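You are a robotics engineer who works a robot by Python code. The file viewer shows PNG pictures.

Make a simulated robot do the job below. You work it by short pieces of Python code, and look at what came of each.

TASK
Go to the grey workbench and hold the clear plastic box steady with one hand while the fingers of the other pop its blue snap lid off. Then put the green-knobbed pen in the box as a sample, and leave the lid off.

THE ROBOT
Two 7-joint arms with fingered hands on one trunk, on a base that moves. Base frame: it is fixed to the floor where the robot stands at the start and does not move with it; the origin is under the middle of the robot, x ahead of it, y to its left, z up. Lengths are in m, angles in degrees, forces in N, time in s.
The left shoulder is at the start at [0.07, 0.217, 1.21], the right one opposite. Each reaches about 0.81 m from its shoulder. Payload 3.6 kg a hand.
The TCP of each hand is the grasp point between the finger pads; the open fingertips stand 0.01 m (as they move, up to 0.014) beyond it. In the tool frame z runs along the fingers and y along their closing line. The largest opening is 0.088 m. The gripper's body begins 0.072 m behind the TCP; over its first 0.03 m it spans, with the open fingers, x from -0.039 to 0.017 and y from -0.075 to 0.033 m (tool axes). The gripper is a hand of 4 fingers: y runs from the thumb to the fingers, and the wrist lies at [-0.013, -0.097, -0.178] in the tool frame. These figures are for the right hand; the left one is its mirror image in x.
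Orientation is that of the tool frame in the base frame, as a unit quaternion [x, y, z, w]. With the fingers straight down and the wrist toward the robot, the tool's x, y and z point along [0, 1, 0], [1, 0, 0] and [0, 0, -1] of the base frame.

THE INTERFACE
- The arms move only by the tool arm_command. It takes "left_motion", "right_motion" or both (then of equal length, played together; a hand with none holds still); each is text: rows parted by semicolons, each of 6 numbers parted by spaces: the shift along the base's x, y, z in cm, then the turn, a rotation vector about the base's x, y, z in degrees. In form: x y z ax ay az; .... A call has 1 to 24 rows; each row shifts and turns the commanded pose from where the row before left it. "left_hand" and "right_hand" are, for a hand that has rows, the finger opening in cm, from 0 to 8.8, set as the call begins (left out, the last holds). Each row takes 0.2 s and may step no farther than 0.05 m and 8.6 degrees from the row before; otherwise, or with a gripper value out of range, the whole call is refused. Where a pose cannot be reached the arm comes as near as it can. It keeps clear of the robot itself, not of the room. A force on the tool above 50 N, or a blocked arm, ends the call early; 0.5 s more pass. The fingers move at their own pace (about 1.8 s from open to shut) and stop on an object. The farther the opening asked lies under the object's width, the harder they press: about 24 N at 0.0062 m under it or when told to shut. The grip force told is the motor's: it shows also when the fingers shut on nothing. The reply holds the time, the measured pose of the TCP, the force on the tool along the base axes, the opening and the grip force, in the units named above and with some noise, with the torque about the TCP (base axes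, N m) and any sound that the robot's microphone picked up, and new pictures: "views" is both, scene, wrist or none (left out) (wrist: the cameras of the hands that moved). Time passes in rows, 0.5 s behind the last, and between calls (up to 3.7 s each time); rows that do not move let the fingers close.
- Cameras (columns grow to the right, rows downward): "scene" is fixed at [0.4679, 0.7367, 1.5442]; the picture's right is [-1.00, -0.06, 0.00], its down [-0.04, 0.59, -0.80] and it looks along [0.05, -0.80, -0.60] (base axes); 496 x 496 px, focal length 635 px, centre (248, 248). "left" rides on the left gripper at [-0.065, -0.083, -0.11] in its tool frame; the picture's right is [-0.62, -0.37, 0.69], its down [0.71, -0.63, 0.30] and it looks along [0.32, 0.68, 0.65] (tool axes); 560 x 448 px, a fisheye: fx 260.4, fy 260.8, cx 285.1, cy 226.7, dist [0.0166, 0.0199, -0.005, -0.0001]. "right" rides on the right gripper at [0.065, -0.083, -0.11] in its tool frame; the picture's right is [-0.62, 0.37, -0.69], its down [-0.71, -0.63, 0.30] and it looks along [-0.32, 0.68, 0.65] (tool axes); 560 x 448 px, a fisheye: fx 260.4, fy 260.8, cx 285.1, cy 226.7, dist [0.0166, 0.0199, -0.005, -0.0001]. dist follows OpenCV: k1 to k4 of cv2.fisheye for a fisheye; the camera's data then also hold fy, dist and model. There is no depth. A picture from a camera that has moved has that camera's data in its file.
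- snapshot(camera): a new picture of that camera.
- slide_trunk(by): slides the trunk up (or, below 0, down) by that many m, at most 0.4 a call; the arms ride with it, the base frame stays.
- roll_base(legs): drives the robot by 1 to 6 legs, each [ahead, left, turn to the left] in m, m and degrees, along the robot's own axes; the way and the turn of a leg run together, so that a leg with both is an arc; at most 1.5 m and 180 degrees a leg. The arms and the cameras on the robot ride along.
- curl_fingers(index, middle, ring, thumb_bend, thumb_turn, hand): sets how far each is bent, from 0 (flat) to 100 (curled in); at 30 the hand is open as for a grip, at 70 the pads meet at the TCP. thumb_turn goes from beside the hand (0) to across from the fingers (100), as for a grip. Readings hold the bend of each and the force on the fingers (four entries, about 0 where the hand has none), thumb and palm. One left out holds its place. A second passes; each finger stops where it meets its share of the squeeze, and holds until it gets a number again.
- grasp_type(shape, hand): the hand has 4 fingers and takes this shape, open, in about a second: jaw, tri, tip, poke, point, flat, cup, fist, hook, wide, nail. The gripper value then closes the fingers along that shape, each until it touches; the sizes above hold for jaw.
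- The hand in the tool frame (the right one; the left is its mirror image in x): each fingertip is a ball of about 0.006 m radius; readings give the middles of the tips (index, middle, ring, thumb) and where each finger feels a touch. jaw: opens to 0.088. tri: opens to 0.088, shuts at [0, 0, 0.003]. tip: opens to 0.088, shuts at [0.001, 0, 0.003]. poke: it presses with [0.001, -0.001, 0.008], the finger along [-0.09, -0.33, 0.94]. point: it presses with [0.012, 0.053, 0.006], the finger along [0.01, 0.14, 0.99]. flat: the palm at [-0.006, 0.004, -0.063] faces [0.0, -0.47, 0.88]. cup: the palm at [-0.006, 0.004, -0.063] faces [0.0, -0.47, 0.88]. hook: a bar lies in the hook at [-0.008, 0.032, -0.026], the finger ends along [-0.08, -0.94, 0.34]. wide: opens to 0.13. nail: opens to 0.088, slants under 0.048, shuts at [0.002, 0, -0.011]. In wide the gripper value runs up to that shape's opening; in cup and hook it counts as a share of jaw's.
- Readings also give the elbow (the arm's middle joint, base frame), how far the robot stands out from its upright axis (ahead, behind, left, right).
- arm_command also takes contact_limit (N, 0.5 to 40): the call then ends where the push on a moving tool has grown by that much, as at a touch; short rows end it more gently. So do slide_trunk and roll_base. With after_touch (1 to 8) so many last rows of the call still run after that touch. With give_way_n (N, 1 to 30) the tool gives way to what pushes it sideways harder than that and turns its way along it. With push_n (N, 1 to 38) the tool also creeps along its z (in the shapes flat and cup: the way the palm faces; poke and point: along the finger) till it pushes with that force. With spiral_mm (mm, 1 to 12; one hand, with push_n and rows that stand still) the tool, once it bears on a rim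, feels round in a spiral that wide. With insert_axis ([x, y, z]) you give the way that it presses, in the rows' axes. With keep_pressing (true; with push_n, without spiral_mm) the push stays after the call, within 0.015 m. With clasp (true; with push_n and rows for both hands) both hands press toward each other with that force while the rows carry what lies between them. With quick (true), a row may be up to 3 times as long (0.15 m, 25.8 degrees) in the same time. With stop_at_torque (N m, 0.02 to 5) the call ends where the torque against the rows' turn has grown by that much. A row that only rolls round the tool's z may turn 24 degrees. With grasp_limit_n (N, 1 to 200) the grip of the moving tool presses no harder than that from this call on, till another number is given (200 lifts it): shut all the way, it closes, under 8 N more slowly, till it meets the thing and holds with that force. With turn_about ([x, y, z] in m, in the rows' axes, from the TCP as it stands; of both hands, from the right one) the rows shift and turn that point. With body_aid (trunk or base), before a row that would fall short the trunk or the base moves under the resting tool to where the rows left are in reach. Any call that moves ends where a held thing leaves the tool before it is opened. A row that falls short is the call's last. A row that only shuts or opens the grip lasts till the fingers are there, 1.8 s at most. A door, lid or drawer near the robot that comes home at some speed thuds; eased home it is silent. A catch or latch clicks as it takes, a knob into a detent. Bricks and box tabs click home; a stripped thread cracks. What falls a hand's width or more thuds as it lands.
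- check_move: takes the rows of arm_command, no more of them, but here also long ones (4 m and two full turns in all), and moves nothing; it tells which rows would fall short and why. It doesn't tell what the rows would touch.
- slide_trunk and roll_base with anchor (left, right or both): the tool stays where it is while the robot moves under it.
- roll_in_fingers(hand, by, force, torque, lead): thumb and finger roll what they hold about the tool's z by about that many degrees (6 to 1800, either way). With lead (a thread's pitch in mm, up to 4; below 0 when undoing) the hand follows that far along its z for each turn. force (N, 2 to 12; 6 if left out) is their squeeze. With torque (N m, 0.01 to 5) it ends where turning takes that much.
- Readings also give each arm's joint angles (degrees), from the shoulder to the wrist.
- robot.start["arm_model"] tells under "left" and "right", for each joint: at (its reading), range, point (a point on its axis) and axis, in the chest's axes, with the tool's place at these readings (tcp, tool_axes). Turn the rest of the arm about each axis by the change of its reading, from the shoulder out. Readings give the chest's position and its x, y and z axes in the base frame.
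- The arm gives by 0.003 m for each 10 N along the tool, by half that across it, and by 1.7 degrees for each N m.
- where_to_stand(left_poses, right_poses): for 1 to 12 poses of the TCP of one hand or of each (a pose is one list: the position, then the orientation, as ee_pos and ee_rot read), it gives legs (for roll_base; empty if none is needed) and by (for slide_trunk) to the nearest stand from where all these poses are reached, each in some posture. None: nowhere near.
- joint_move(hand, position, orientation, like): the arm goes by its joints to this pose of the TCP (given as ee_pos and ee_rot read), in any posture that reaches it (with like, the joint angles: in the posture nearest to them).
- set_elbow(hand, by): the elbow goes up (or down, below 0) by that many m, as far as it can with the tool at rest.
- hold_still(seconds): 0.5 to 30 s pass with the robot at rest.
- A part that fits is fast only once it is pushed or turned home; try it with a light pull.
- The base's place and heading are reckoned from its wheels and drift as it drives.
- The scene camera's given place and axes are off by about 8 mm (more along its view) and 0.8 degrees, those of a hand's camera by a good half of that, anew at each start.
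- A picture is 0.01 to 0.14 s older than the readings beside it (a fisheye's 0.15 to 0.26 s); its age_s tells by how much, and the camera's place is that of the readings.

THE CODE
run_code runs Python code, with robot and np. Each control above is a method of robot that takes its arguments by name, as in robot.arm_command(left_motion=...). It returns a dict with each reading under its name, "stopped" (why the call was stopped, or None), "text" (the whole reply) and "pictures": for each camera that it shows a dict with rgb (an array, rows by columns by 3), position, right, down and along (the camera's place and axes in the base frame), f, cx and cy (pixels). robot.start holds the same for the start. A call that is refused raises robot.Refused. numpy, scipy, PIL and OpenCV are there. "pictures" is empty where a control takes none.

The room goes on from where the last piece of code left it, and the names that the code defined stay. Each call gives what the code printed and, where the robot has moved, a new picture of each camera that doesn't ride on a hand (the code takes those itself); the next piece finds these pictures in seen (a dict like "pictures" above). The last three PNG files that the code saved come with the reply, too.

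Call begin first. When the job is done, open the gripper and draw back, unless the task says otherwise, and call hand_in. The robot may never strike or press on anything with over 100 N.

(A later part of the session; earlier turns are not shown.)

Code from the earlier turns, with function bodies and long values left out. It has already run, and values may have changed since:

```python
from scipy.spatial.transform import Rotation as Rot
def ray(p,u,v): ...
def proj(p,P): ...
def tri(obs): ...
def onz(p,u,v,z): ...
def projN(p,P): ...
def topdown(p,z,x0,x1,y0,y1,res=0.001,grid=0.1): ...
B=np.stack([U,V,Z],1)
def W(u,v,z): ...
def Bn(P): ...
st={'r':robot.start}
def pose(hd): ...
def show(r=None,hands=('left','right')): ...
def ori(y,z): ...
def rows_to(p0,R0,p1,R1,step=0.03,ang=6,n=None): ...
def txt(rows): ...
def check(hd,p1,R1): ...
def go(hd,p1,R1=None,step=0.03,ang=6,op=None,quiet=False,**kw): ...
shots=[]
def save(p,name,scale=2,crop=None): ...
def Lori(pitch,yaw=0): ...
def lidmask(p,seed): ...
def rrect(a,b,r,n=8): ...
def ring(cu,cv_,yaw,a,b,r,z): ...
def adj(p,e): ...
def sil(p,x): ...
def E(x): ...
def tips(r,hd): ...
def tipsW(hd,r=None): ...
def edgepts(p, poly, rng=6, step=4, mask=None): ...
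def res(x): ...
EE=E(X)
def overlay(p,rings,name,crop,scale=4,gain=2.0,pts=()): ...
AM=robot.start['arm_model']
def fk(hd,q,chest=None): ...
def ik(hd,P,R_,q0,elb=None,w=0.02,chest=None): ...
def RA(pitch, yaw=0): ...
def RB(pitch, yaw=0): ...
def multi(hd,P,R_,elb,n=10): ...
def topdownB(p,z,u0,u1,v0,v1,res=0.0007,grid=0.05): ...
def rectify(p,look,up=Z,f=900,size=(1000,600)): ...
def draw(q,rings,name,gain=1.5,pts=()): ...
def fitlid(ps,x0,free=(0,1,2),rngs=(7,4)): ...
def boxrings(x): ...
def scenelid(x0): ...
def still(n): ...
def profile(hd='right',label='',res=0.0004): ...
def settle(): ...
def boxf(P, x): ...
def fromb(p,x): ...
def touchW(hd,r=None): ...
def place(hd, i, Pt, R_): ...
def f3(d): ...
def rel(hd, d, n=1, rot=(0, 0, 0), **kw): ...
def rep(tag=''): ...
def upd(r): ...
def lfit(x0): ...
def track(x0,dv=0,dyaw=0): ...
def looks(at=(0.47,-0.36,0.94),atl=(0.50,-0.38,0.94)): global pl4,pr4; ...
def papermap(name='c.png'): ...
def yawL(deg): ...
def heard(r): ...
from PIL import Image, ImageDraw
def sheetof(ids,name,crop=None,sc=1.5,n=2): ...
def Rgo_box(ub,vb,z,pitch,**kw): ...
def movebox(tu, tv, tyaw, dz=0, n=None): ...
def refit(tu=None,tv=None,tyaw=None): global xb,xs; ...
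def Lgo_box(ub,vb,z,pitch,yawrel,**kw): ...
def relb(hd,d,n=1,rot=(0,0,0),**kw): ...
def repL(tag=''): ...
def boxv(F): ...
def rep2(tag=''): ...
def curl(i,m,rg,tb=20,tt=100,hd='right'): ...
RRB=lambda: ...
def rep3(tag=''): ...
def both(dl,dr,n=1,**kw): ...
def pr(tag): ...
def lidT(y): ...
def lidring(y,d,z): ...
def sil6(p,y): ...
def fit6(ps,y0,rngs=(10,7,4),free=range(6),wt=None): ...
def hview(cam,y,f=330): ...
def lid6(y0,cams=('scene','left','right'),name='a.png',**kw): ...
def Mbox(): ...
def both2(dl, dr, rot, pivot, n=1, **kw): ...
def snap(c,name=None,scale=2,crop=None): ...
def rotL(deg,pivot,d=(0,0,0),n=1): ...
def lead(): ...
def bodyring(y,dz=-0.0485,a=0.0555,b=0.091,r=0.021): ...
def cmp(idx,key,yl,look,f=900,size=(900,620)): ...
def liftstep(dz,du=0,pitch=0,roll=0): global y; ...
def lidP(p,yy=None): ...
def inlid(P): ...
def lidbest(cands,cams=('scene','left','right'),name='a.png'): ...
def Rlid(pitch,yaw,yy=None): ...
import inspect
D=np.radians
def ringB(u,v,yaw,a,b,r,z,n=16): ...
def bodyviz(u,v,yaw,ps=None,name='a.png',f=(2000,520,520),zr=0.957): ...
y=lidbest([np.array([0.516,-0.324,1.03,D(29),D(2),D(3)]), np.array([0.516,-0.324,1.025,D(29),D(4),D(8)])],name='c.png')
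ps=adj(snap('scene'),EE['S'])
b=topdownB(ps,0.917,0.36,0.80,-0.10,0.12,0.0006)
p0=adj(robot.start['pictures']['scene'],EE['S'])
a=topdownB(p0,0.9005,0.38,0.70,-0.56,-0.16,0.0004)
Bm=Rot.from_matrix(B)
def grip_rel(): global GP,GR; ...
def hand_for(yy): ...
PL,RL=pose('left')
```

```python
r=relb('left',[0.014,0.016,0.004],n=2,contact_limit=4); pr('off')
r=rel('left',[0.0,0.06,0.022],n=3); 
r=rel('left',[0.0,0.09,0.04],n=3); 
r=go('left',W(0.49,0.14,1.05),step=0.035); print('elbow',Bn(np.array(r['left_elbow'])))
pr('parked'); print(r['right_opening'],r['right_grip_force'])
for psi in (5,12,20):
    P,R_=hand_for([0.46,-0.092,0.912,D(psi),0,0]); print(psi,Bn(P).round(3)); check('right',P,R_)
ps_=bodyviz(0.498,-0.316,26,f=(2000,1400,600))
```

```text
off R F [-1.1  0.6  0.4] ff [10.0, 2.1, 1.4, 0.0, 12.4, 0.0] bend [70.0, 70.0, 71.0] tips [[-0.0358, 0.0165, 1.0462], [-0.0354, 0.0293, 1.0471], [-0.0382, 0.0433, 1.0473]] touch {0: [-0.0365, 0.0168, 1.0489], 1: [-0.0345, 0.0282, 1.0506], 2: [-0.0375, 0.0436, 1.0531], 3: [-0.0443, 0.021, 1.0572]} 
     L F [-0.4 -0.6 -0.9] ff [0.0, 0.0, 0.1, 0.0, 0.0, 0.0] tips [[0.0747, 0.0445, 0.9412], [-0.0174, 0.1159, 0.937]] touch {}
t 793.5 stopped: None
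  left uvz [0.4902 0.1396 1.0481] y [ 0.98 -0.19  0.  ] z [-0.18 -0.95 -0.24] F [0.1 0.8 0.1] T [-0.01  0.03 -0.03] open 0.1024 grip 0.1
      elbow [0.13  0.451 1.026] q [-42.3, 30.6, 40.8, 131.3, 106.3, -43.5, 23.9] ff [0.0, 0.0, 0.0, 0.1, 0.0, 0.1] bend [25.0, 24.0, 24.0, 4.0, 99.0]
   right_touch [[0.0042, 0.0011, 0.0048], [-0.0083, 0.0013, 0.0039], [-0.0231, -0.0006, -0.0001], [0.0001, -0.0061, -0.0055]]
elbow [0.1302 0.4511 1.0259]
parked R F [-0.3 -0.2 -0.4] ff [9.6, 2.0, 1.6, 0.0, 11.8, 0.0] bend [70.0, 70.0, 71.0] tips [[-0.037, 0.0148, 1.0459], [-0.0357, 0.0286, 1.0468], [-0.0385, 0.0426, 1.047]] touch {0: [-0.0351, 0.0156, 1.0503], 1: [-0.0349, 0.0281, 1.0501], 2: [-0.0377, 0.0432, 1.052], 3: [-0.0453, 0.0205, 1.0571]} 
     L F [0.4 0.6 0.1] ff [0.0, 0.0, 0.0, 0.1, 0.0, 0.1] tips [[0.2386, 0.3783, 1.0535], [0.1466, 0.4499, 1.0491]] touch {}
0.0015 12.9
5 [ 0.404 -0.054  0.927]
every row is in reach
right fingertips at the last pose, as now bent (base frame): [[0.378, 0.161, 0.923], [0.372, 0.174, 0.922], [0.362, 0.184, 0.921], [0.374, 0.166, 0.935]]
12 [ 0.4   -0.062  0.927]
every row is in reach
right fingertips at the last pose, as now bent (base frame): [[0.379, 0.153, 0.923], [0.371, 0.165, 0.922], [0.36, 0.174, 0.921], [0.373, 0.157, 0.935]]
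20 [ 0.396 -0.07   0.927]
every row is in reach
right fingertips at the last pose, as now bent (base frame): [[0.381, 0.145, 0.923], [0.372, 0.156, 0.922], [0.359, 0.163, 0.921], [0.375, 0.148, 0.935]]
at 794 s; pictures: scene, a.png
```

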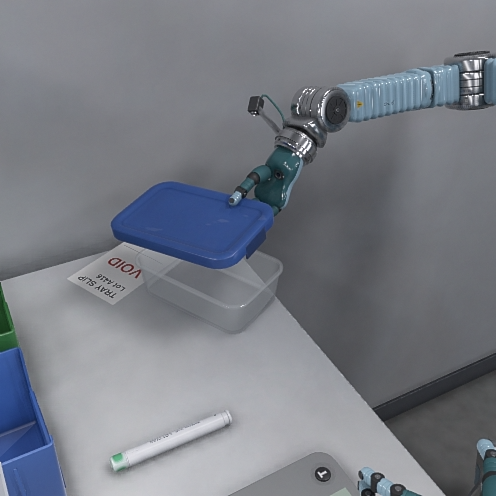

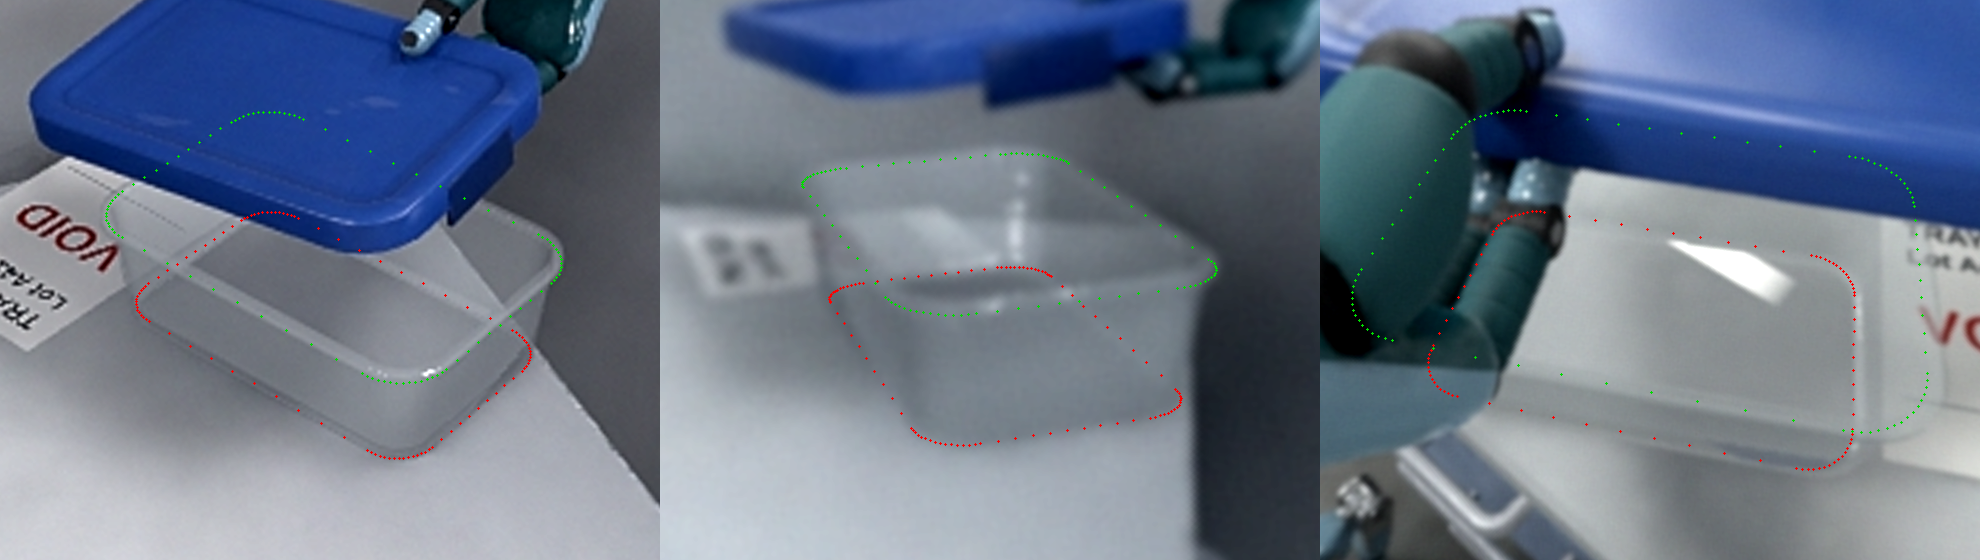

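```python
P,R_=hand_for([0.468,-0.092,1.035,D(18),0,0])
r=go('right',P,R_,step=0.018,ang=3,contact_limit=None) if False else go('right',P,R_,step=0.018,ang=3)
P,R_=hand_for([0.464,-0.090,0.975,D(18),0,0])
r=go('right',P,R_,step=0.012,ang=3); print(r['right_opening'],r['right_grip_force'])
y=np.array([0.464,-0.090,0.975,D(18),0,0])
y=lidbest([y.copy(), y+np.array([0,0,-0.006,0,D(3),D(4)])],name='c.png')
print('R',inlid(tipsW('right')))
```

```text
t 797.2 stopped: None
  right uvz [ 0.4056 -0.0692  1.0493] y [ 0.11 -0.08 -0.99] z [0.98 0.15 0.1 ] F [-0.1 -0.5  0.2] T [ 0.02  0.03 -0.01] open 0.0007 grip 12.5
      elbow [ 0.084 -0.361  1.191] q [87.0, 33.2, -104.7, 133.4, -163.5, 64.1, 79.9] ff [9.7, 1.5, 1.3, 0.1, 11.2, 0.0] bend [70.0, 70.0, 71.0, 69.0, 100.0]
   right_touch [[0.0055, 0.0015, 0.0039], [-0.0083, 0.0007, 0.0047], [-0.0221, 0.0, -0.0005], [-0.0003, -0.0057, -0.0047]]
t 799.0 stopped: None
  right uvz [ 0.4034 -0.0672  1.038 ] y [ 0.11 -0.08 -0.99] z [0.99 0.14 0.1 ] F [ 0.8 -0.4 -1.3] T [-0.02  0.03  0.03] open 0.0007 grip 13.0
      elbow [ 0.116 -0.317  1.309] q [114.8, 19.3, -127.6, 133.0, -164.2, 57.4, 109.8] ff [9.6, 1.4, 1.4, 0.1, 11.1, 0.1] bend [70.0, 70.0, 71.0, 69.0, 100.0]
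   right_touch [[0.0049, 0.0015, 0.0035], [-0.0085, 0.0008, 0.0043], [-0.0213, 0.0003, -0.0006], [0.0001, -0.006, -0.0047]]
0.0007 13.0
lid [ 0.4695 -0.0915  1.023 ] [16.4 -1.4  2. ] [81, 54, 151] 1.09
lid [ 0.4694 -0.0915  1.023 ] [16.4 -1.5  2. ] [81, 54, 149] 1.09
best [ 0.4695 -0.0915  1.023 ] [16.4 -1.4  2. ]
R [[-0.0544  0.0356  0.0094]
 [-0.0509  0.0509  0.0071]
 [-0.0528  0.0639  0.0086]
 [-0.0555  0.042   0.0211]]
at 799 s; pictures: scene, c.png
```

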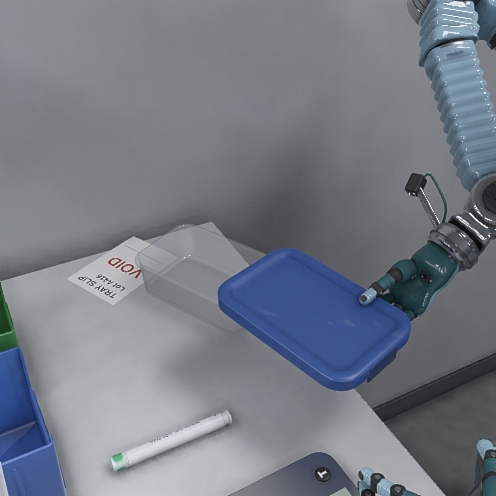

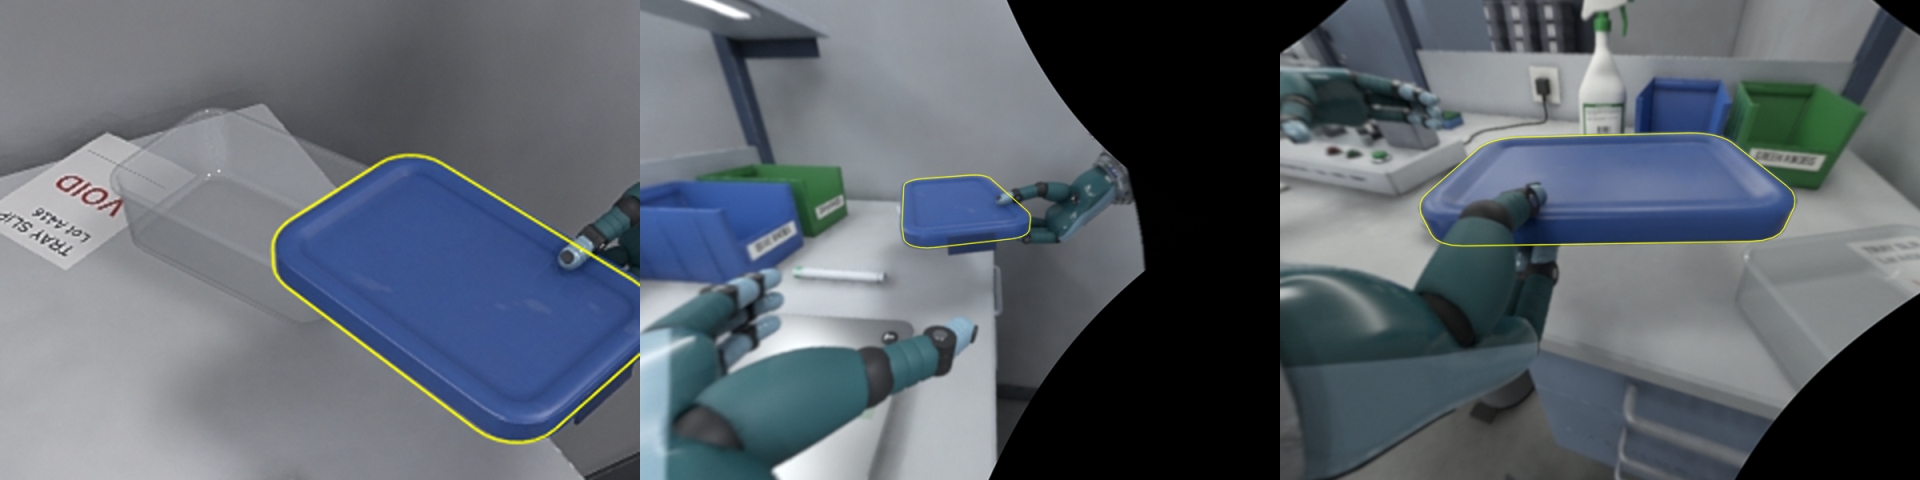

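```python
print(st['r']['text'][:1500]); print(AM['right']['range']); print(st['r']['chest position'], st['r']['trunk travel left (down, up)'])
grip_rel(); print(GP.round(4))
P,R_=hand_for([0.46,-0.092,0.912,D(18),0,0]); check('right',P,R_)
```

```text
clock: 799.0
left_ee_pos: [0.3438, 0.3751, 1.0505]
left_ee_rot: [0.447, 0.648, -0.35, 0.507]
left_wrist_force: [-0.5, 0.3, 0.2]
left_ft_torque: [0.01, -0.01, 0.01]
left_opening: 0.1024
left_grip_force: 0.2
left_shape: wide
left_bend: [25.0, 24.0, 24.0, 4.0, 99.0]
left_finger forces: [0.1, 0.0, 0.0, 0.1, 0.1, 0.0]
left_fingertips: [[-0.0051, 0.0574, -0.0016], [0.0092, 0.059, -0.0006], [0.0231, 0.0582, -0.0044], [-0.0004, -0.0591, -0.0027]]
left_joint angles: [-42.5, 30.8, 40.8, 131.4, 106.4, -43.2, 23.9]
left_elbow: [-0.1209, 0.4546, 1.0293]
right_ee_pos: [0.3791, 0.1535, 1.038]
right_ee_rot: [-0.62, 0.257, -0.347, 0.656]
right_wrist_force: [0.9, 0.1, -1.3]
right_ft_torque: [-0.03, 0.02, 0.03]
right_opening: 0.0007
right_grip_force: 13.0
right_shape: jaw
right_bend: [70.0, 70.0, 71.0, 69.0, 100.0]
right_finger forces: [9.6, 1.4, 1.4, 0.1, 11.1, 0.1]
right_fingertips: [[0.0052, 0.0054, 0.0028], [-0.0105, 0.0069, 0.0037], [-0.0229, 0.0041, 0.0001], [-0.0002, -0.0068, 0.0023]]
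right_touch: [[0.0049, 0.0015, 0.0035], [-0.0085, 0.0008, 0.0043], [-0.0213, 0.0003, -0.0006], [0.0001, -0.006, -0.0047]]
right_joint angles: [114.8, 19.3, -127.6, 133.0, -164.2, 57.4, 109.8]
right_elbow: [0.2646, -0.2091, 1.3087]
right hand out of reach, approached as far as the arm can: row 2 (row 2: joint 5 at its end (1 is at the shoulder); short by 0.013 m and 0.0 degrees)
right joints allow a turn about the tool's z of: [0.0, -40.0]
trunk travel left (down, up): [-0.701, 0.239]
robot x, y, heading: [-
[[-66.0, 170.0], [-23.0, 147.0], [-147.0, 147.0], [2.0, 144.0], [-164.0, 164.0], [-115.0, 115.0], [-172.0, 172.0]]
[-0.0557, 0.0798, 1.2101] [-0.701, 0.239]
[-0.057   0.0416  0.0141]
right hand would fall short: row 1, 2, 3 (row 1: joint 5 at its end (1 is at the shoulder); short by 0.036 m and 1.0 degrees; another posture of the arm reaches the last pose; with body_aid the robot looks for a place from which the rows are in reach)
right fingertips at the last pose, as now bent (base frame): [[0.378, 0.144, 0.923], [0.369, 0.156, 0.921], [0.357, 0.163, 0.922], [0.372, 0.147, 0.934]]
at 799 s; pictures: scene
```

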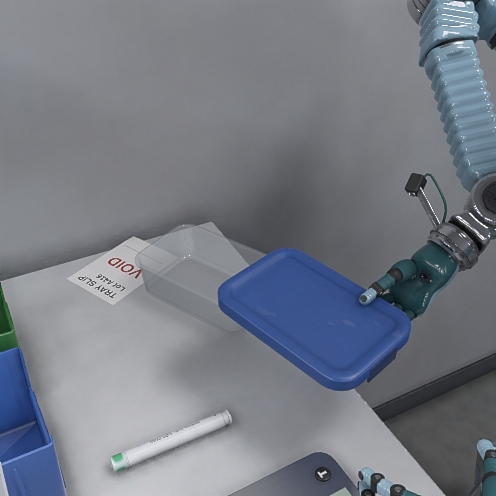

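```python
q0=np.array(st['r']['right_joint angles'])
Pc,Rc=pose('right')
for nm,(P,R_) in (('now',(Pc,Rc)),('down',hand_for([0.46,-0.092,0.912,D(18),0,0]))):
    q=q0.copy()
    for ez in (1.30,1.25,1.2,1.15,1.1,1.05,1.0):
        q,e,a,pts=ik('right',P,R_,q,elb=(2,ez)); print(nm,ez,q.round(0),round(e,4),round(a,1),Bn(pts[3]).round(3))
```

```text
now 1.3 [ 113.   20. -126.  133. -164.   58.  108.] 0.0 0.0 [ 0.118 -0.32   1.3  ]
now 1.25 [ 104.   26. -119.  133. -164.   61.   97.] 0.0002 0.2 [ 0.108 -0.343  1.257]
now 1.2 [  96.   29. -114.  133. -164.   62.   90.] 0.0006 0.4 [ 0.099 -0.353  1.226]
now 1.15 [  90.   31. -109.  133. -164.   64.   84.] 0.001 0.7 [ 0.092 -0.359  1.203]
now 1.1 [  86.   33. -105.  133. -164.   65.   80.] 0.0013 1.0 [ 0.086 -0.361  1.183]
now 1.05 [  81.   34. -101.  133. -164.   65.   76.] 0.0017 1.3 [ 0.08  -0.362  1.167]
now 1.0 [  77.   34.  -98.  133. -164.   66.   73.] 0.002 1.5 [ 0.075 -0.362  1.153]
down 1.3 [ 123.  -23. -147.  123. -164.   62.  154.] 0.0141 8.0 [ 0.194 -0.135  1.326]
down 1.25 [ 123.  -23. -147.  123. -164.   62.  154.] 0.0142 8.0 [ 0.194 -0.135  1.326]
down 1.2 [ 123.  -23. -147.  123. -164.   62.  154.] 0.0142 8.0 [ 0.194 -0.135  1.325]
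down 1.15 [ 123.  -23. -147.  123. -164.   62.  154.] 0.0142 8.0 [ 0.194 -0.135  1.325]
down 1.1 [ 123.  -23. -147.  123. -164.   62.  154.] 0.0142 8.0 [ 0.194 -0.136  1.325]
down 1.05 [ 123.  -23. -147.  123. -164.   62.  154.] 0.0143 8.0 [ 0.195 -0.136  1.325]
down 1.0 [ 123.  -23. -147.  123. -164.   62.  154.] 0.0143 8.0 [ 0.195 -0.136  1.324]
at 799 s; pictures: none, as the robot has not moved
```

```python
ch=np.array(st['r']['chest position'])
for dz in (-0.11,-0.16,-0.22,-0.28):
    for psi in (8,18):
        P,R_=hand_for([0.46,-0.092,0.912,D(psi),0,0]); out=[]
        for off in ((0,0,0),(-0.04,0,-0.03)):
            q=np.array([87.0, 33.2, -104.7, 133.4, -160, 64.1, 79.9])
            q,e,a,pts=ik('right',P+B@np.array(off),R_,q,elb=(2,1.19+dz),chest=ch+[0,0,dz]); out.append(f'{q.round(0)} {e:.4f} {a:.1f} {Bn(pts[3]).round(2)}')
        print(dz,psi,*out,sep=' | ')
```

```text
-0.11 | 8 | [  99.   20. -116.  132. -164.   74.  103.] 0.0003 0.2 [ 0.13 -0.32  1.13] | [ 114.    6. -132.  137. -164.   75.  128.] 0.0006 0.5 [ 0.16 -0.27  1.2 ]
-0.11 | 18 | [  97.   32. -115.  135. -164.   59.   90.] 0.0037 2.6 [ 0.09 -0.36  1.12] | [ 145.  -23. -140.  139. -164.   61.  166.] 0.0079 5.3 [ 0.14 -0.1   1.29]
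-0.16 | 8 | [  86.   27.  -98.  135. -160.   79.   85.] 0.0000 0.0 [ 0.11 -0.35  1.03] | [  97.   25. -113.  141. -164.   80.  100.] 0.0002 0.2 [ 0.12 -0.34  1.07]
-0.16 | 18 | [  86.   38.  -98.  138. -160.   64.   76.] 0.0000 0.0 [ 0.06 -0.37  1.03] | [ 101.   36. -116.  144. -164.   64.   92.] 0.0042 2.0 [ 0.07 -0.37  1.08]
-0.22 | 8 | [  85.   27.  -85.  136. -151.   84.   77.] 0.0000 0.0 [ 0.11 -0.35  0.97] | [  86.   30.  -93.  144. -157.   86.   83.] 0.0000 0.0 [ 0.1  -0.35  0.97]
-0.22 | 18 | [  84.   38.  -84.  139. -147.   69.   67.] 0.0000 0.0 [ 0.06 -0.37  0.97] | [  85.   40.  -91.  144. -152.   70.   73.] 0.0152 1.4 [ 0.06 -0.38  0.97]
-0.28 | 8 | [  84.   24.  -72.  134. -143.   90.   69.] 0.0000 0.0 [ 0.12 -0.34  0.91] | [  84.   29.  -77.  143. -146.   92.   75.] 0.0000 0.0 [ 0.1  -0.35  0.91]
-0.28 | 18 | [  83.   35.  -70.  138. -136.   76.   59.] 0.0000 0.0 [ 0.08 -0.37  0.91] | [  83.   38.  -74.  144. -138.   77.   64.] 0.0113 1.8 [ 0.06 -0.37  0.91]
at 799 s; pictures: none, as the robot has not moved
```

```python
r=upd(robot.slide_trunk(by=-0.11,anchor='both')); show(r,('right','left'))
P,R_=hand_for([0.463,-0.095,1.02,D(10),0,0])
r=go('right',P,R_,step=0.012,ang=2.5)
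r=upd(robot.slide_trunk(by=-0.08,anchor='left',contact_limit=3)); show(r,('right','left'))
c,Rl=lidT(np.zeros(6))
def lid_from_hand():
    P,R_=pose('right'); Rl=Bm.inv()*R_*GR.inv(); c=Bn(P)-Rl.apply(GP)
    yaw=np.arctan2(*Rl.apply([1,0,0])[[1,0]]); rv=(Rot.from_euler('z',-yaw)*Rl).as_rotvec()
    return np.r_[c,yaw,rv[:2]]
y=lid_from_hand(); print(y[:3].round(4),np.degrees(y[3:]).round(1))
src=inspect.getsource(lidbest).replace("im=cv2.resize(im[170:410,80:400],(800,600),interpolation=cv2.INTER_CUBIC)","im=cv2.resize(im[230:470,130:450],(800,600),interpolation=cv2.INTER_CUBIC)")
exec(src)
y=lidbest([y.copy()],name='c.png'); print('R',inlid(tipsW('right')), tipsW('right').round(4))
```

```text
t 801.2 stopped: None
  right uvz [ 0.4033 -0.0658  1.0397] y [ 0.12 -0.08 -0.99] z [0.98 0.14 0.1 ] F [ 0.9 -0.9 -0.1] T [ 0.04 -0.01 -0.03] open 0.0018 grip 12.5
      elbow [ 0.061 -0.31   1.272] q [133.4, 25.5, -119.2, 136.3, -139.5, 48.9, 99.7] ff [9.1, 1.0, 1.8, 0.0, 10.9, 0.0] bend [70.0, 70.0, 71.0, 69.0, 100.0]
  left uvz [0.4899 0.1392 1.0486] y [ 0.98 -0.19 -0.  ] z [-0.18 -0.95 -0.24] F [-0.6  0.  -0.6] T [0.02 0.01 0.  ] open 0.1024 grip 0.0
      elbow [0.168 0.476 0.946] q [-41.8, 40.8, 56.4, 137.7, 106.3, -46.1, 46.0] ff [0.1, 0.1, 0.0, 0.0, 0.0, 0.0] bend [25.0, 24.0, 24.0, 4.0, 99.0]
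   right_touch [[0.004, 0.0019, 0.0048], [-0.0091, 0.0016, 0.0046], [-0.0224, 0.0004, 0.0004], [0.0006, -0.0066, -0.0051]]
t 802.8 stopped: None
  right uvz [ 0.4015 -0.0656  1.0318] y [ 0.13 -0.06 -0.99] z [0.99 0.03 0.13] F [-0.4 -0.3 -0.6] T [ 0.02  0.03 -0.03] open 0.0018 grip 12.9
      elbow [ 0.082 -0.303  1.268] q [130.4, 21.5, -117.0, 136.3, -140.5, 58.1, 107.2] ff [9.6, 0.9, 1.4, 0.1, 10.8, 0.1] bend [70.0, 70.0, 71.0, 69.0, 100.0]
   right_touch [[0.0056, 0.0019, 0.0043], [-0.0104, 0.001, 0.004], [-0.0224, -0.0002, 0.0008], [0.0003, -0.0062, -0.0053]]
t 808.3 stopped: None
  right uvz [ 0.401  -0.0653  0.9518] y [ 0.13 -0.06 -0.99] z [0.99 0.03 0.13] F [ 0.9 -0.4 -1.2] T [0.04 0.02 0.03] open 0.0025 grip 12.9
      elbow [ 0.083 -0.299  1.185] q [130.8, 21.3, -117.1, 136.2, -140.2, 57.9, 107.3] ff [9.2, 0.9, 1.1, 0.0, 9.9, 0.0] bend [70.0, 70.0, 71.0, 68.0, 100.0]
  left uvz [0.4898 0.1391 1.0507] y [ 0.98 -0.19 -0.  ] z [-0.18 -0.95 -0.24] F [-0.1  0.1 -1. ] T [ 0.01 -0.02 -0.02] open 0.1024 grip 0.1
      elbow [0.214 0.488 0.893] q [-38.1, 50.9, 67.3, 136.6, 108.2, -50.4, 60.5] ff [0.0, 0.1, 0.1, 0.1, 0.0, 0.1] bend [25.0, 24.0, 24.0, 4.0, 99.0]
   right_touch [[0.0049, 0.002, 0.0032], [-0.0087, 0.0007, 0.0038], [-0.0228, -0.0013, 0.0003], [0.0, -0.0054, -0.0066]]
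[ 0.4642 -0.0965  0.9375] [10.   0.1  0.2]
lid [ 0.462  -0.0949  0.9384] [ 9.7  1.2 -1.6] [64, 59, 133] 0.78
best [ 0.462  -0.0949  0.9384] [ 9.7  1.2 -1.6]
R [[-0.0521  0.0349  0.01  ]
 [-0.0505  0.0475  0.0085]
 [-0.0528  0.062   0.009 ]
 [-0.0532  0.0403  0.021 ]] [[ 0.4046 -0.0694  0.9477]
 [ 0.404  -0.0568  0.9465]
 [ 0.3994 -0.0429  0.9472]
 [ 0.4024 -0.0647  0.9588]]
at 808 s; pictures: scene, c.png
```

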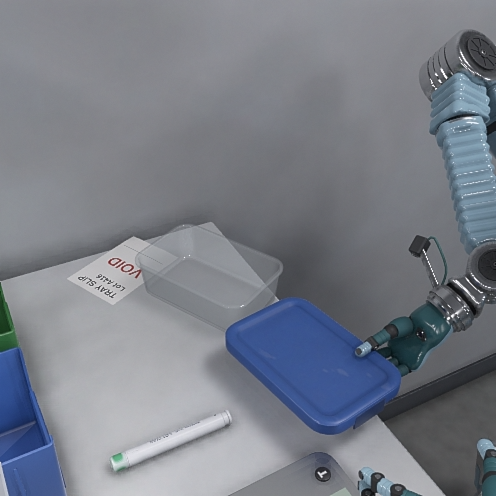

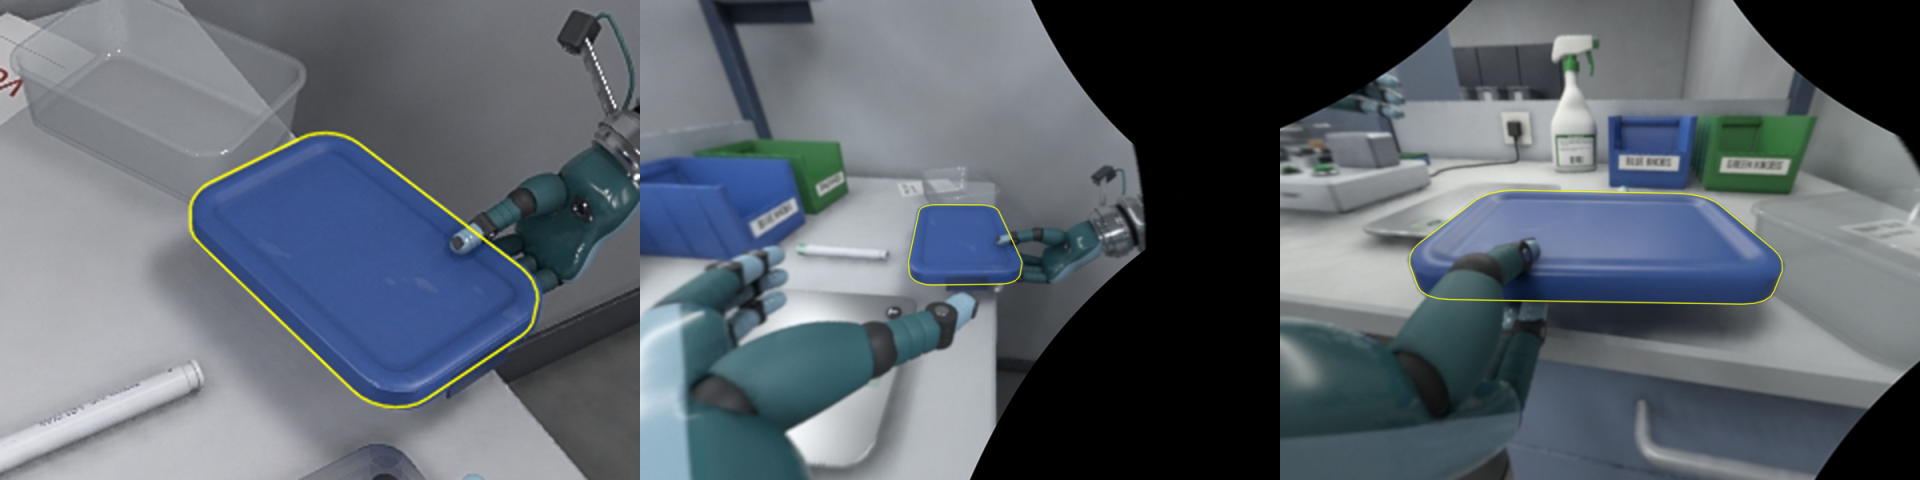

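```python
r=rel('right',[-0.002,0,-0.012],n=3); show(r,('right',)); print([l for l in r['text'].split('\n') if 'reach' in l])
P,_=pose('right'); y=lid_from_hand(); print(y[:3].round(4))
r=upd(robot.slide_trunk(by=-(y[2]-0.9055),contact_limit=1.5)); show(r,('right',))
y=lid_from_hand(); print(y[:3].round(4),np.degrees(y[3:]).round(1))
r=upd(robot.hold_still(seconds=0.6)); print(r['right_mean force'])
y=lidbest([y.copy()],name='c.png'); print('R',inlid(tipsW('right')), tipsW('right').round(4))
```

```text
t 809.4 stopped: None
  right uvz [ 0.4005 -0.0651  0.9395] y [ 0.13 -0.06 -0.99] z [0.99 0.03 0.13] F [-0.   0.4 -0.1] T [-0.03  0.07  0.03] open 0.0025 grip 12.8
      elbow [ 0.086 -0.302  1.181] q [128.9, 20.7, -118.1, 136.5, -143.0, 59.1, 108.7] ff [9.2, 0.8, 1.0, 0.0, 9.9, 0.1] bend [70.0, 70.0, 71.0, 68.0, 100.0]
   right_touch [[0.0042, 0.0022, 0.0029], [-0.0089, 0.0012, 0.0035], [-0.0217, -0.0009, 0.0002], [0.0002, -0.0066, -0.0055]]
[]
[ 0.4638 -0.0962  0.925 ]
t 811.3 stopped: None
  right uvz [ 0.3996 -0.0653  0.9211] y [ 0.13 -0.06 -0.99] z [0.99 0.03 0.13] F [ 0.2 -0.8 -0.2] T [-0.01 -0.    0.01] open 0.0025 grip 13.2
      elbow [ 0.086 -0.299  1.164] q [129.1, 20.3, -118.4, 136.4, -143.2, 59.0, 109.2] ff [8.9, 0.9, 1.4, 0.0, 9.8, 0.0] bend [70.0, 70.0, 71.0, 68.0, 100.0]
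   right_touch [[0.0041, 0.0007, 0.0029], [-0.0092, 0.001, 0.0037], [-0.0218, -0.0007, 0.0001], [-0.0004, -0.0057, -0.0059]]
[ 0.4629 -0.0963  0.9067] [10.1  0.   0.3]
[-0.16, -0.36, -0.78]
lid [ 0.4621 -0.0955  0.9082] [ 9.7  0.4 -2.2] [55, 48, 132] 0.94
best [ 0.4621 -0.0955  0.9082] [ 9.7  0.4 -2.2]
R [[-0.0533  0.0357  0.0106]
 [-0.0519  0.0483  0.0093]
 [-0.0523  0.062   0.0096]
 [-0.0543  0.0409  0.0217]] [[ 0.4031 -0.0693  0.917 ]
 [ 0.4025 -0.0567  0.9158]
 [ 0.3998 -0.0432  0.9162]
 [ 0.4009 -0.0646  0.9281]]
at 812 s; pictures: scene, c.png
```

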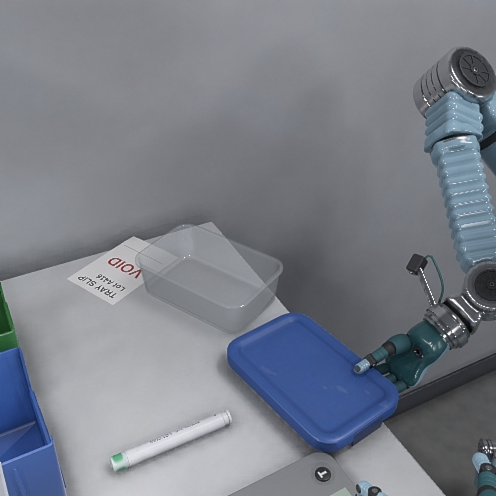

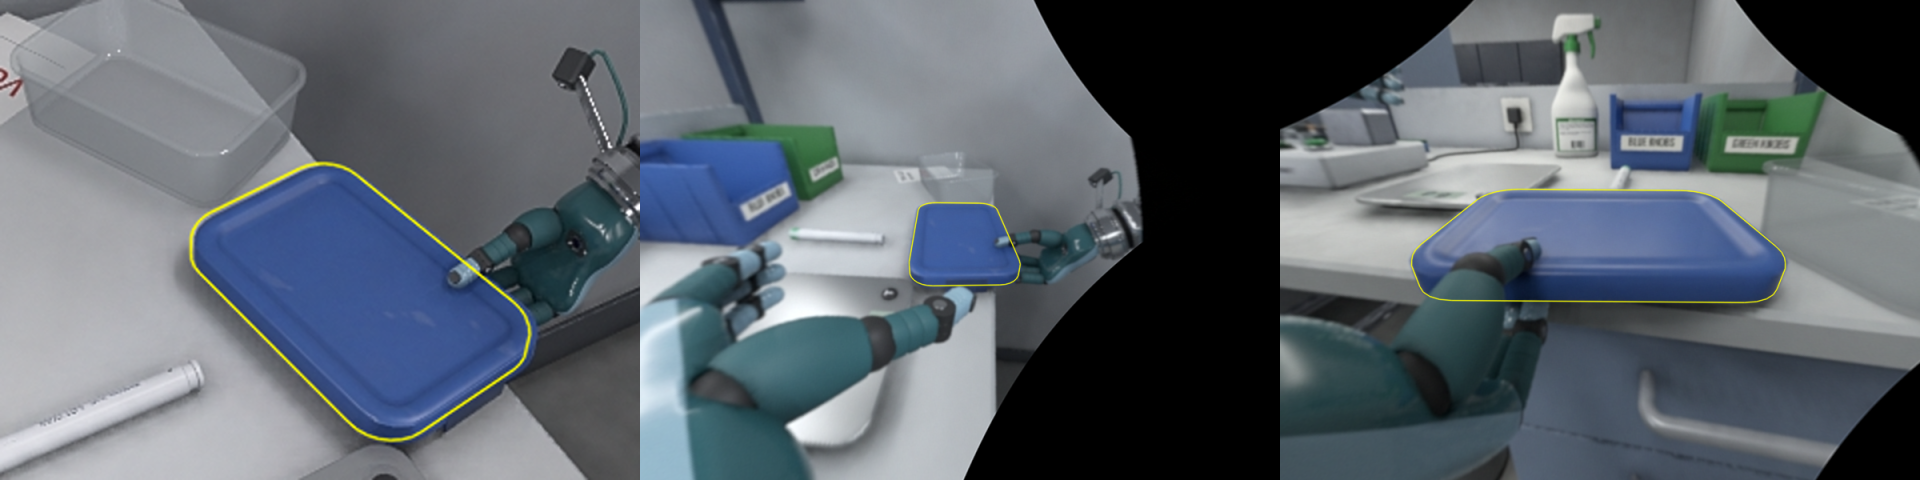

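```python
r=rel('right',[-0.001,0,-0.002],n=2); show(r,('right',))
r=upd(robot.arm_command(right_motion=still(6),right_hand=4.6)); show(r,('right',)); print(tipsW('right').round(4))
y=lidbest([y.copy()],name='c.png'); print('R',inlid(tipsW('right')))
P,R_=pose('right'); check('right',P+B@np.array([-0.04,0,-0.003]),R_)
```

```text
t 812.4 stopped: None
  right uvz [ 0.3999 -0.0643  0.9199] y [ 0.13 -0.06 -0.99] z [0.99 0.02 0.13] F [-0.6 -0.7  1.5] T [ 0.   -0.01  0.  ] open 0.0024 grip 12.5
      elbow [ 0.09  -0.301  1.163] q [128.8, 20.2, -118.5, 136.4, -143.7, 59.2, 109.4] ff [8.6, 0.8, 1.2, 0.1, 9.6, 0.0] bend [70.0, 70.0, 71.0, 68.0, 100.0]
   right_touch [[0.004, 0.0009, 0.0027], [-0.0091, -0.0003, 0.0036], [-0.0214, -0.0009, -0.0002], [0.0002, -0.0052, -0.0056]]
t 815.9 stopped: None
  right uvz [ 0.3946 -0.064   0.9317] y [ 0.15 -0.06 -0.99] z [0.99 0.03 0.15] F [-11.6   0.3  26.3] T [0.09 0.06 0.12] open 0.044 grip 0.0
      elbow [ 0.082 -0.302  1.166] q [129.6, 21.2, -117.8, 137.1, -143.6, 59.0, 109.0] ff [11.5, 18.1, 9.0, 0.0, 0.1, 0.0] bend [50.0, 51.0, 46.0, 50.0, 100.0]
   right_touch [[0.0044, 0.0327, 0.0062], [-0.013, 0.0322, 0.0071], [-0.0238, 0.034, 0.0062], None]
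[[ 0.4021 -0.0711  0.9046]
 [ 0.401  -0.0562  0.9045]
 [ 0.3992 -0.0426  0.8972]
 [ 0.3924 -0.0623  0.9614]]
lid [ 0.4615 -0.0956  0.907 ] [9.6 0.2 0.2] [56, 45, 79] 1.04
best [ 0.4615 -0.0956  0.907 ] [9.6 0.2 0.2]
R [[-0.0545  0.0341 -0.0026]
 [-0.0531  0.049  -0.0028]
 [-0.0525  0.0627 -0.0101]
 [-0.0627  0.0446  0.0541]]
right hand would fall short: row 2 (row 2: joint 4 at its end (1 is at the shoulder); short by 0.005 m and 0.0 degrees; the last pose is in reach with the trunk moved by 0.05 m; with body_aid the robot looks for a place from which the rows are in reach)
right fingertips at the last pose, as now bent (base frame): [[0.349, 0.13, 0.889], [0.341, 0.142, 0.889], [0.332, 0.152, 0.882], [0.337, 0.133, 0.946]]
at 816 s; pictures: scene, c.png
```

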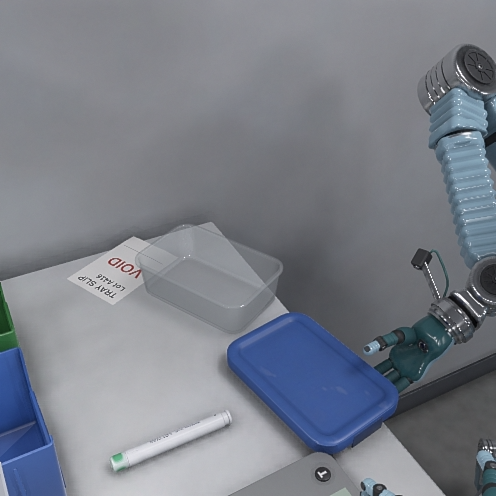

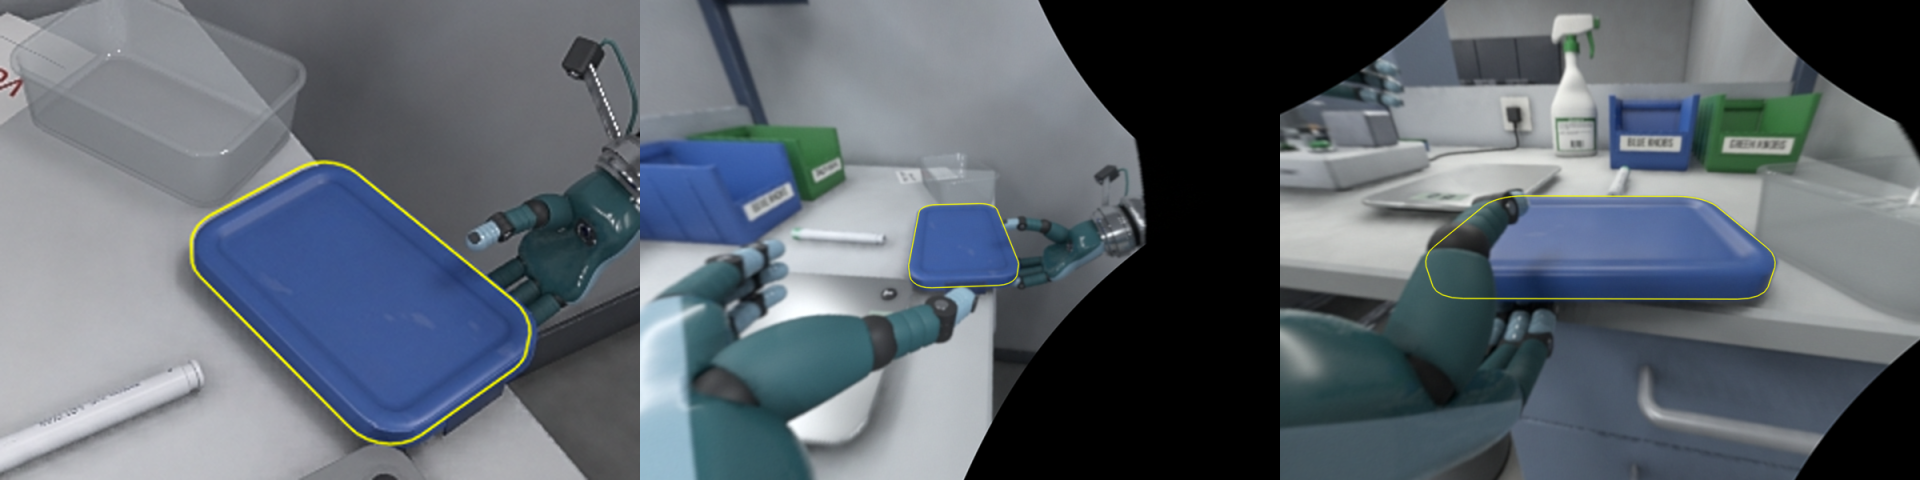

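```python
r=rel('right',[-0.012,0,0.004],n=3); show(r,('right',)); print(tipsW('right').round(4))
print('R',inlid(tipsW('right')))
P,R_=pose('right'); check('right',P+B@np.array([-0.025,-0.02,0]),R_)
y=lidbest([y.copy()],name='c.png')
```

```text
t 817.8 stopped: None
  right uvz [ 0.3861 -0.0655  0.923 ] y [ 0.13 -0.06 -0.99] z [0.99 0.03 0.13] F [-0.6 -0.1  0.2] T [-0.03  0.01 -0.03] open 0.0463 grip 0.0
      elbow [ 0.084 -0.303  1.164] q [129.7, 21.9, -117.9, 139.4, -143.0, 60.5, 109.6] ff [0.1, 0.0, 0.0, 0.0, 0.1, 0.1] bend [49.0, 49.0, 49.0, 49.0, 100.0]
[[ 0.3925 -0.0723  0.8945]
 [ 0.3918 -0.0584  0.8944]
 [ 0.3895 -0.0442  0.8937]
 [ 0.3846 -0.0638  0.9527]]
R [[-0.0641  0.0345 -0.0127]
 [-0.0625  0.0483 -0.0129]
 [-0.0623  0.0628 -0.0136]
 [-0.0706  0.0445  0.0454]]
right hand would fall short: row 1 (row 1: joint 4 at its end (1 is at the shoulder); short by 0.009 m and 0.0 degrees; the last pose is in reach with the trunk moved by 0.05 m; with body_aid the robot looks for a place from which the rows are in reach)
right fingertips at the last pose, as now bent (base frame): [[0.362, 0.115, 0.895], [0.354, 0.126, 0.894], [0.344, 0.137, 0.893], [0.35, 0.117, 0.953]]
lid [ 0.4599 -0.0953  0.9051] [10.  -0.1  0.1] [59, 22, 83] 0.75
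best [ 0.4599 -0.0953  0.9051] [10.  -0.1  0.1]
at 818 s; pictures: scene, c.png
```

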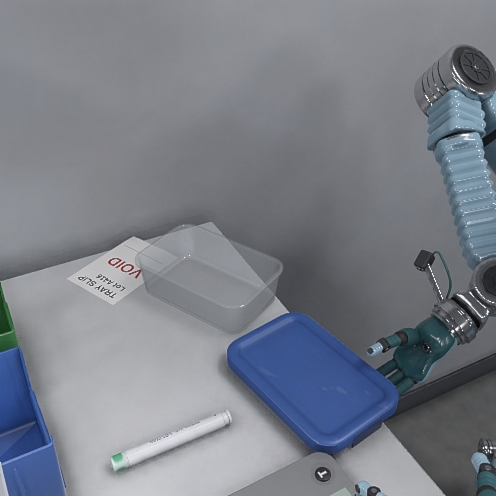

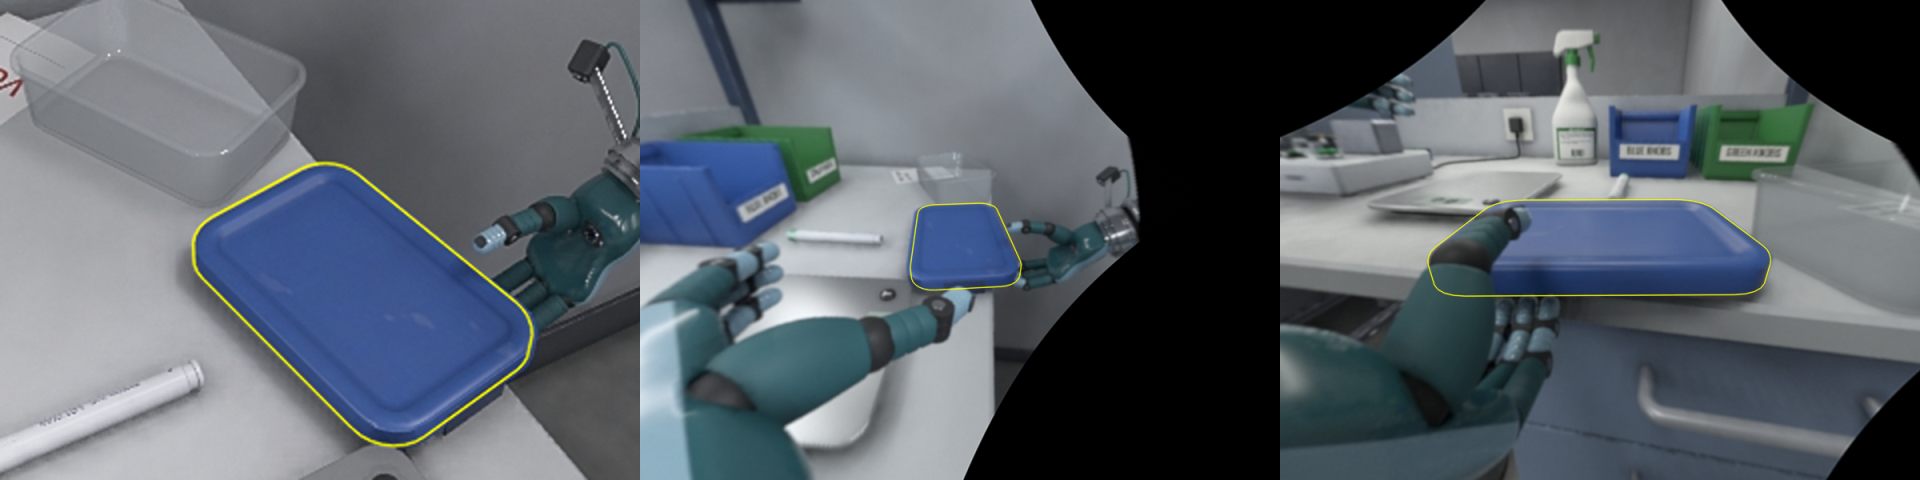

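```python
P,R_=pose('right')
R2=Rot.from_euler('z',D(-9))*R_
rr=check('right',P+B@np.array([-0.024,0,-0.002]),R2)
if 'every row' in rr['text']:
    r=go('right',P+B@np.array([-0.024,0,-0.002]),R2,step=0.008,ang=3,contact_limit=3); print('R',inlid(tipsW('right')))
    if inlid(tipsW('right'))[:,0].max()<-0.08:
        r=upd(robot.slide_trunk(by=0.10,contact_limit=3)); show(r,('right','left'))
```

```text
every row is in reach
right fingertips at the last pose, as now bent (base frame): [[0.352, 0.131, 0.893], [0.346, 0.143, 0.892], [0.338, 0.155, 0.891], [0.341, 0.135, 0.951]]
t 819.7 stopped: None
  right uvz [ 0.363  -0.0651  0.9199] y [ 0.12 -0.08 -0.99] z [ 0.98 -0.13  0.13] F [-0.7  0.1 -0.7] T [ 0.02 -0.02  0.03] open 0.0463 grip 0.0
      elbow [ 0.101 -0.283  1.171] q [130.4, 16.2, -113.8, 141.0, -135.6, 72.7, 116.8] ff [0.1, 0.0, 0.0, 0.1, 0.0, 0.0] bend [49.0, 49.0, 49.0, 49.0, 100.0]
R [[-0.0863  0.0379 -0.0138]
 [-0.0824  0.0512 -0.0139]
 [-0.0799  0.0655 -0.0146]
 [-0.0912  0.0487  0.0443]]
at 820 s; pictures: scene
```

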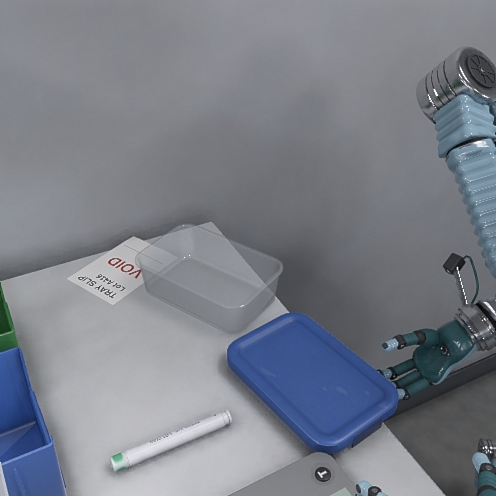

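```python
r=upd(robot.slide_trunk(by=0.04,contact_limit=2)); show(r,('right',))
if not r['stopped']:
    r=upd(robot.slide_trunk(by=0.17)); show(r,('right','left')); print(r['chest position'])
ps=adj(snap('scene'),EE['S'])
Image.fromarray(np.hstack([topdownB(ps,0.9005,0.34,0.80,-0.54,0.06,0.0006)])).save('a.png')
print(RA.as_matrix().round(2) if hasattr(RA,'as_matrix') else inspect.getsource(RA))
```

```text
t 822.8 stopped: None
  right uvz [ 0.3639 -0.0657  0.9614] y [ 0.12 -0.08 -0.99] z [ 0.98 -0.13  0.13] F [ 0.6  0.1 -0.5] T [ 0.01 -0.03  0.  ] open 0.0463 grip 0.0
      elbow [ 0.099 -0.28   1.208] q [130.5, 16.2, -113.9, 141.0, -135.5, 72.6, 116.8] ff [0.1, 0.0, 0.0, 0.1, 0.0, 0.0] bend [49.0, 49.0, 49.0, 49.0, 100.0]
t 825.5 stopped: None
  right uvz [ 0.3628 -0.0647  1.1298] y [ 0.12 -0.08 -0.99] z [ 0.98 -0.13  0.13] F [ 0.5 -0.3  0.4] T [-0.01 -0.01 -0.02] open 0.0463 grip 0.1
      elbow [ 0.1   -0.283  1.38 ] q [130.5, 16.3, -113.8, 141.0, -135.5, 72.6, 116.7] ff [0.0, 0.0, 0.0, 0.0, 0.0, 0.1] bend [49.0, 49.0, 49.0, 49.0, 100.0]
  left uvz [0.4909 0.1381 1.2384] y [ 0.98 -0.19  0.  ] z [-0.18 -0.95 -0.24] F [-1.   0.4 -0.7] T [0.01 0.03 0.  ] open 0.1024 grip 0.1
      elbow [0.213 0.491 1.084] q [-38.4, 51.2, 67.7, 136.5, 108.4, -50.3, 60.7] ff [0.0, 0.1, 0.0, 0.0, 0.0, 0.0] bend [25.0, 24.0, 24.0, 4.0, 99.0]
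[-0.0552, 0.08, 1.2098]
at 825 s; pictures: scene, a.png
```

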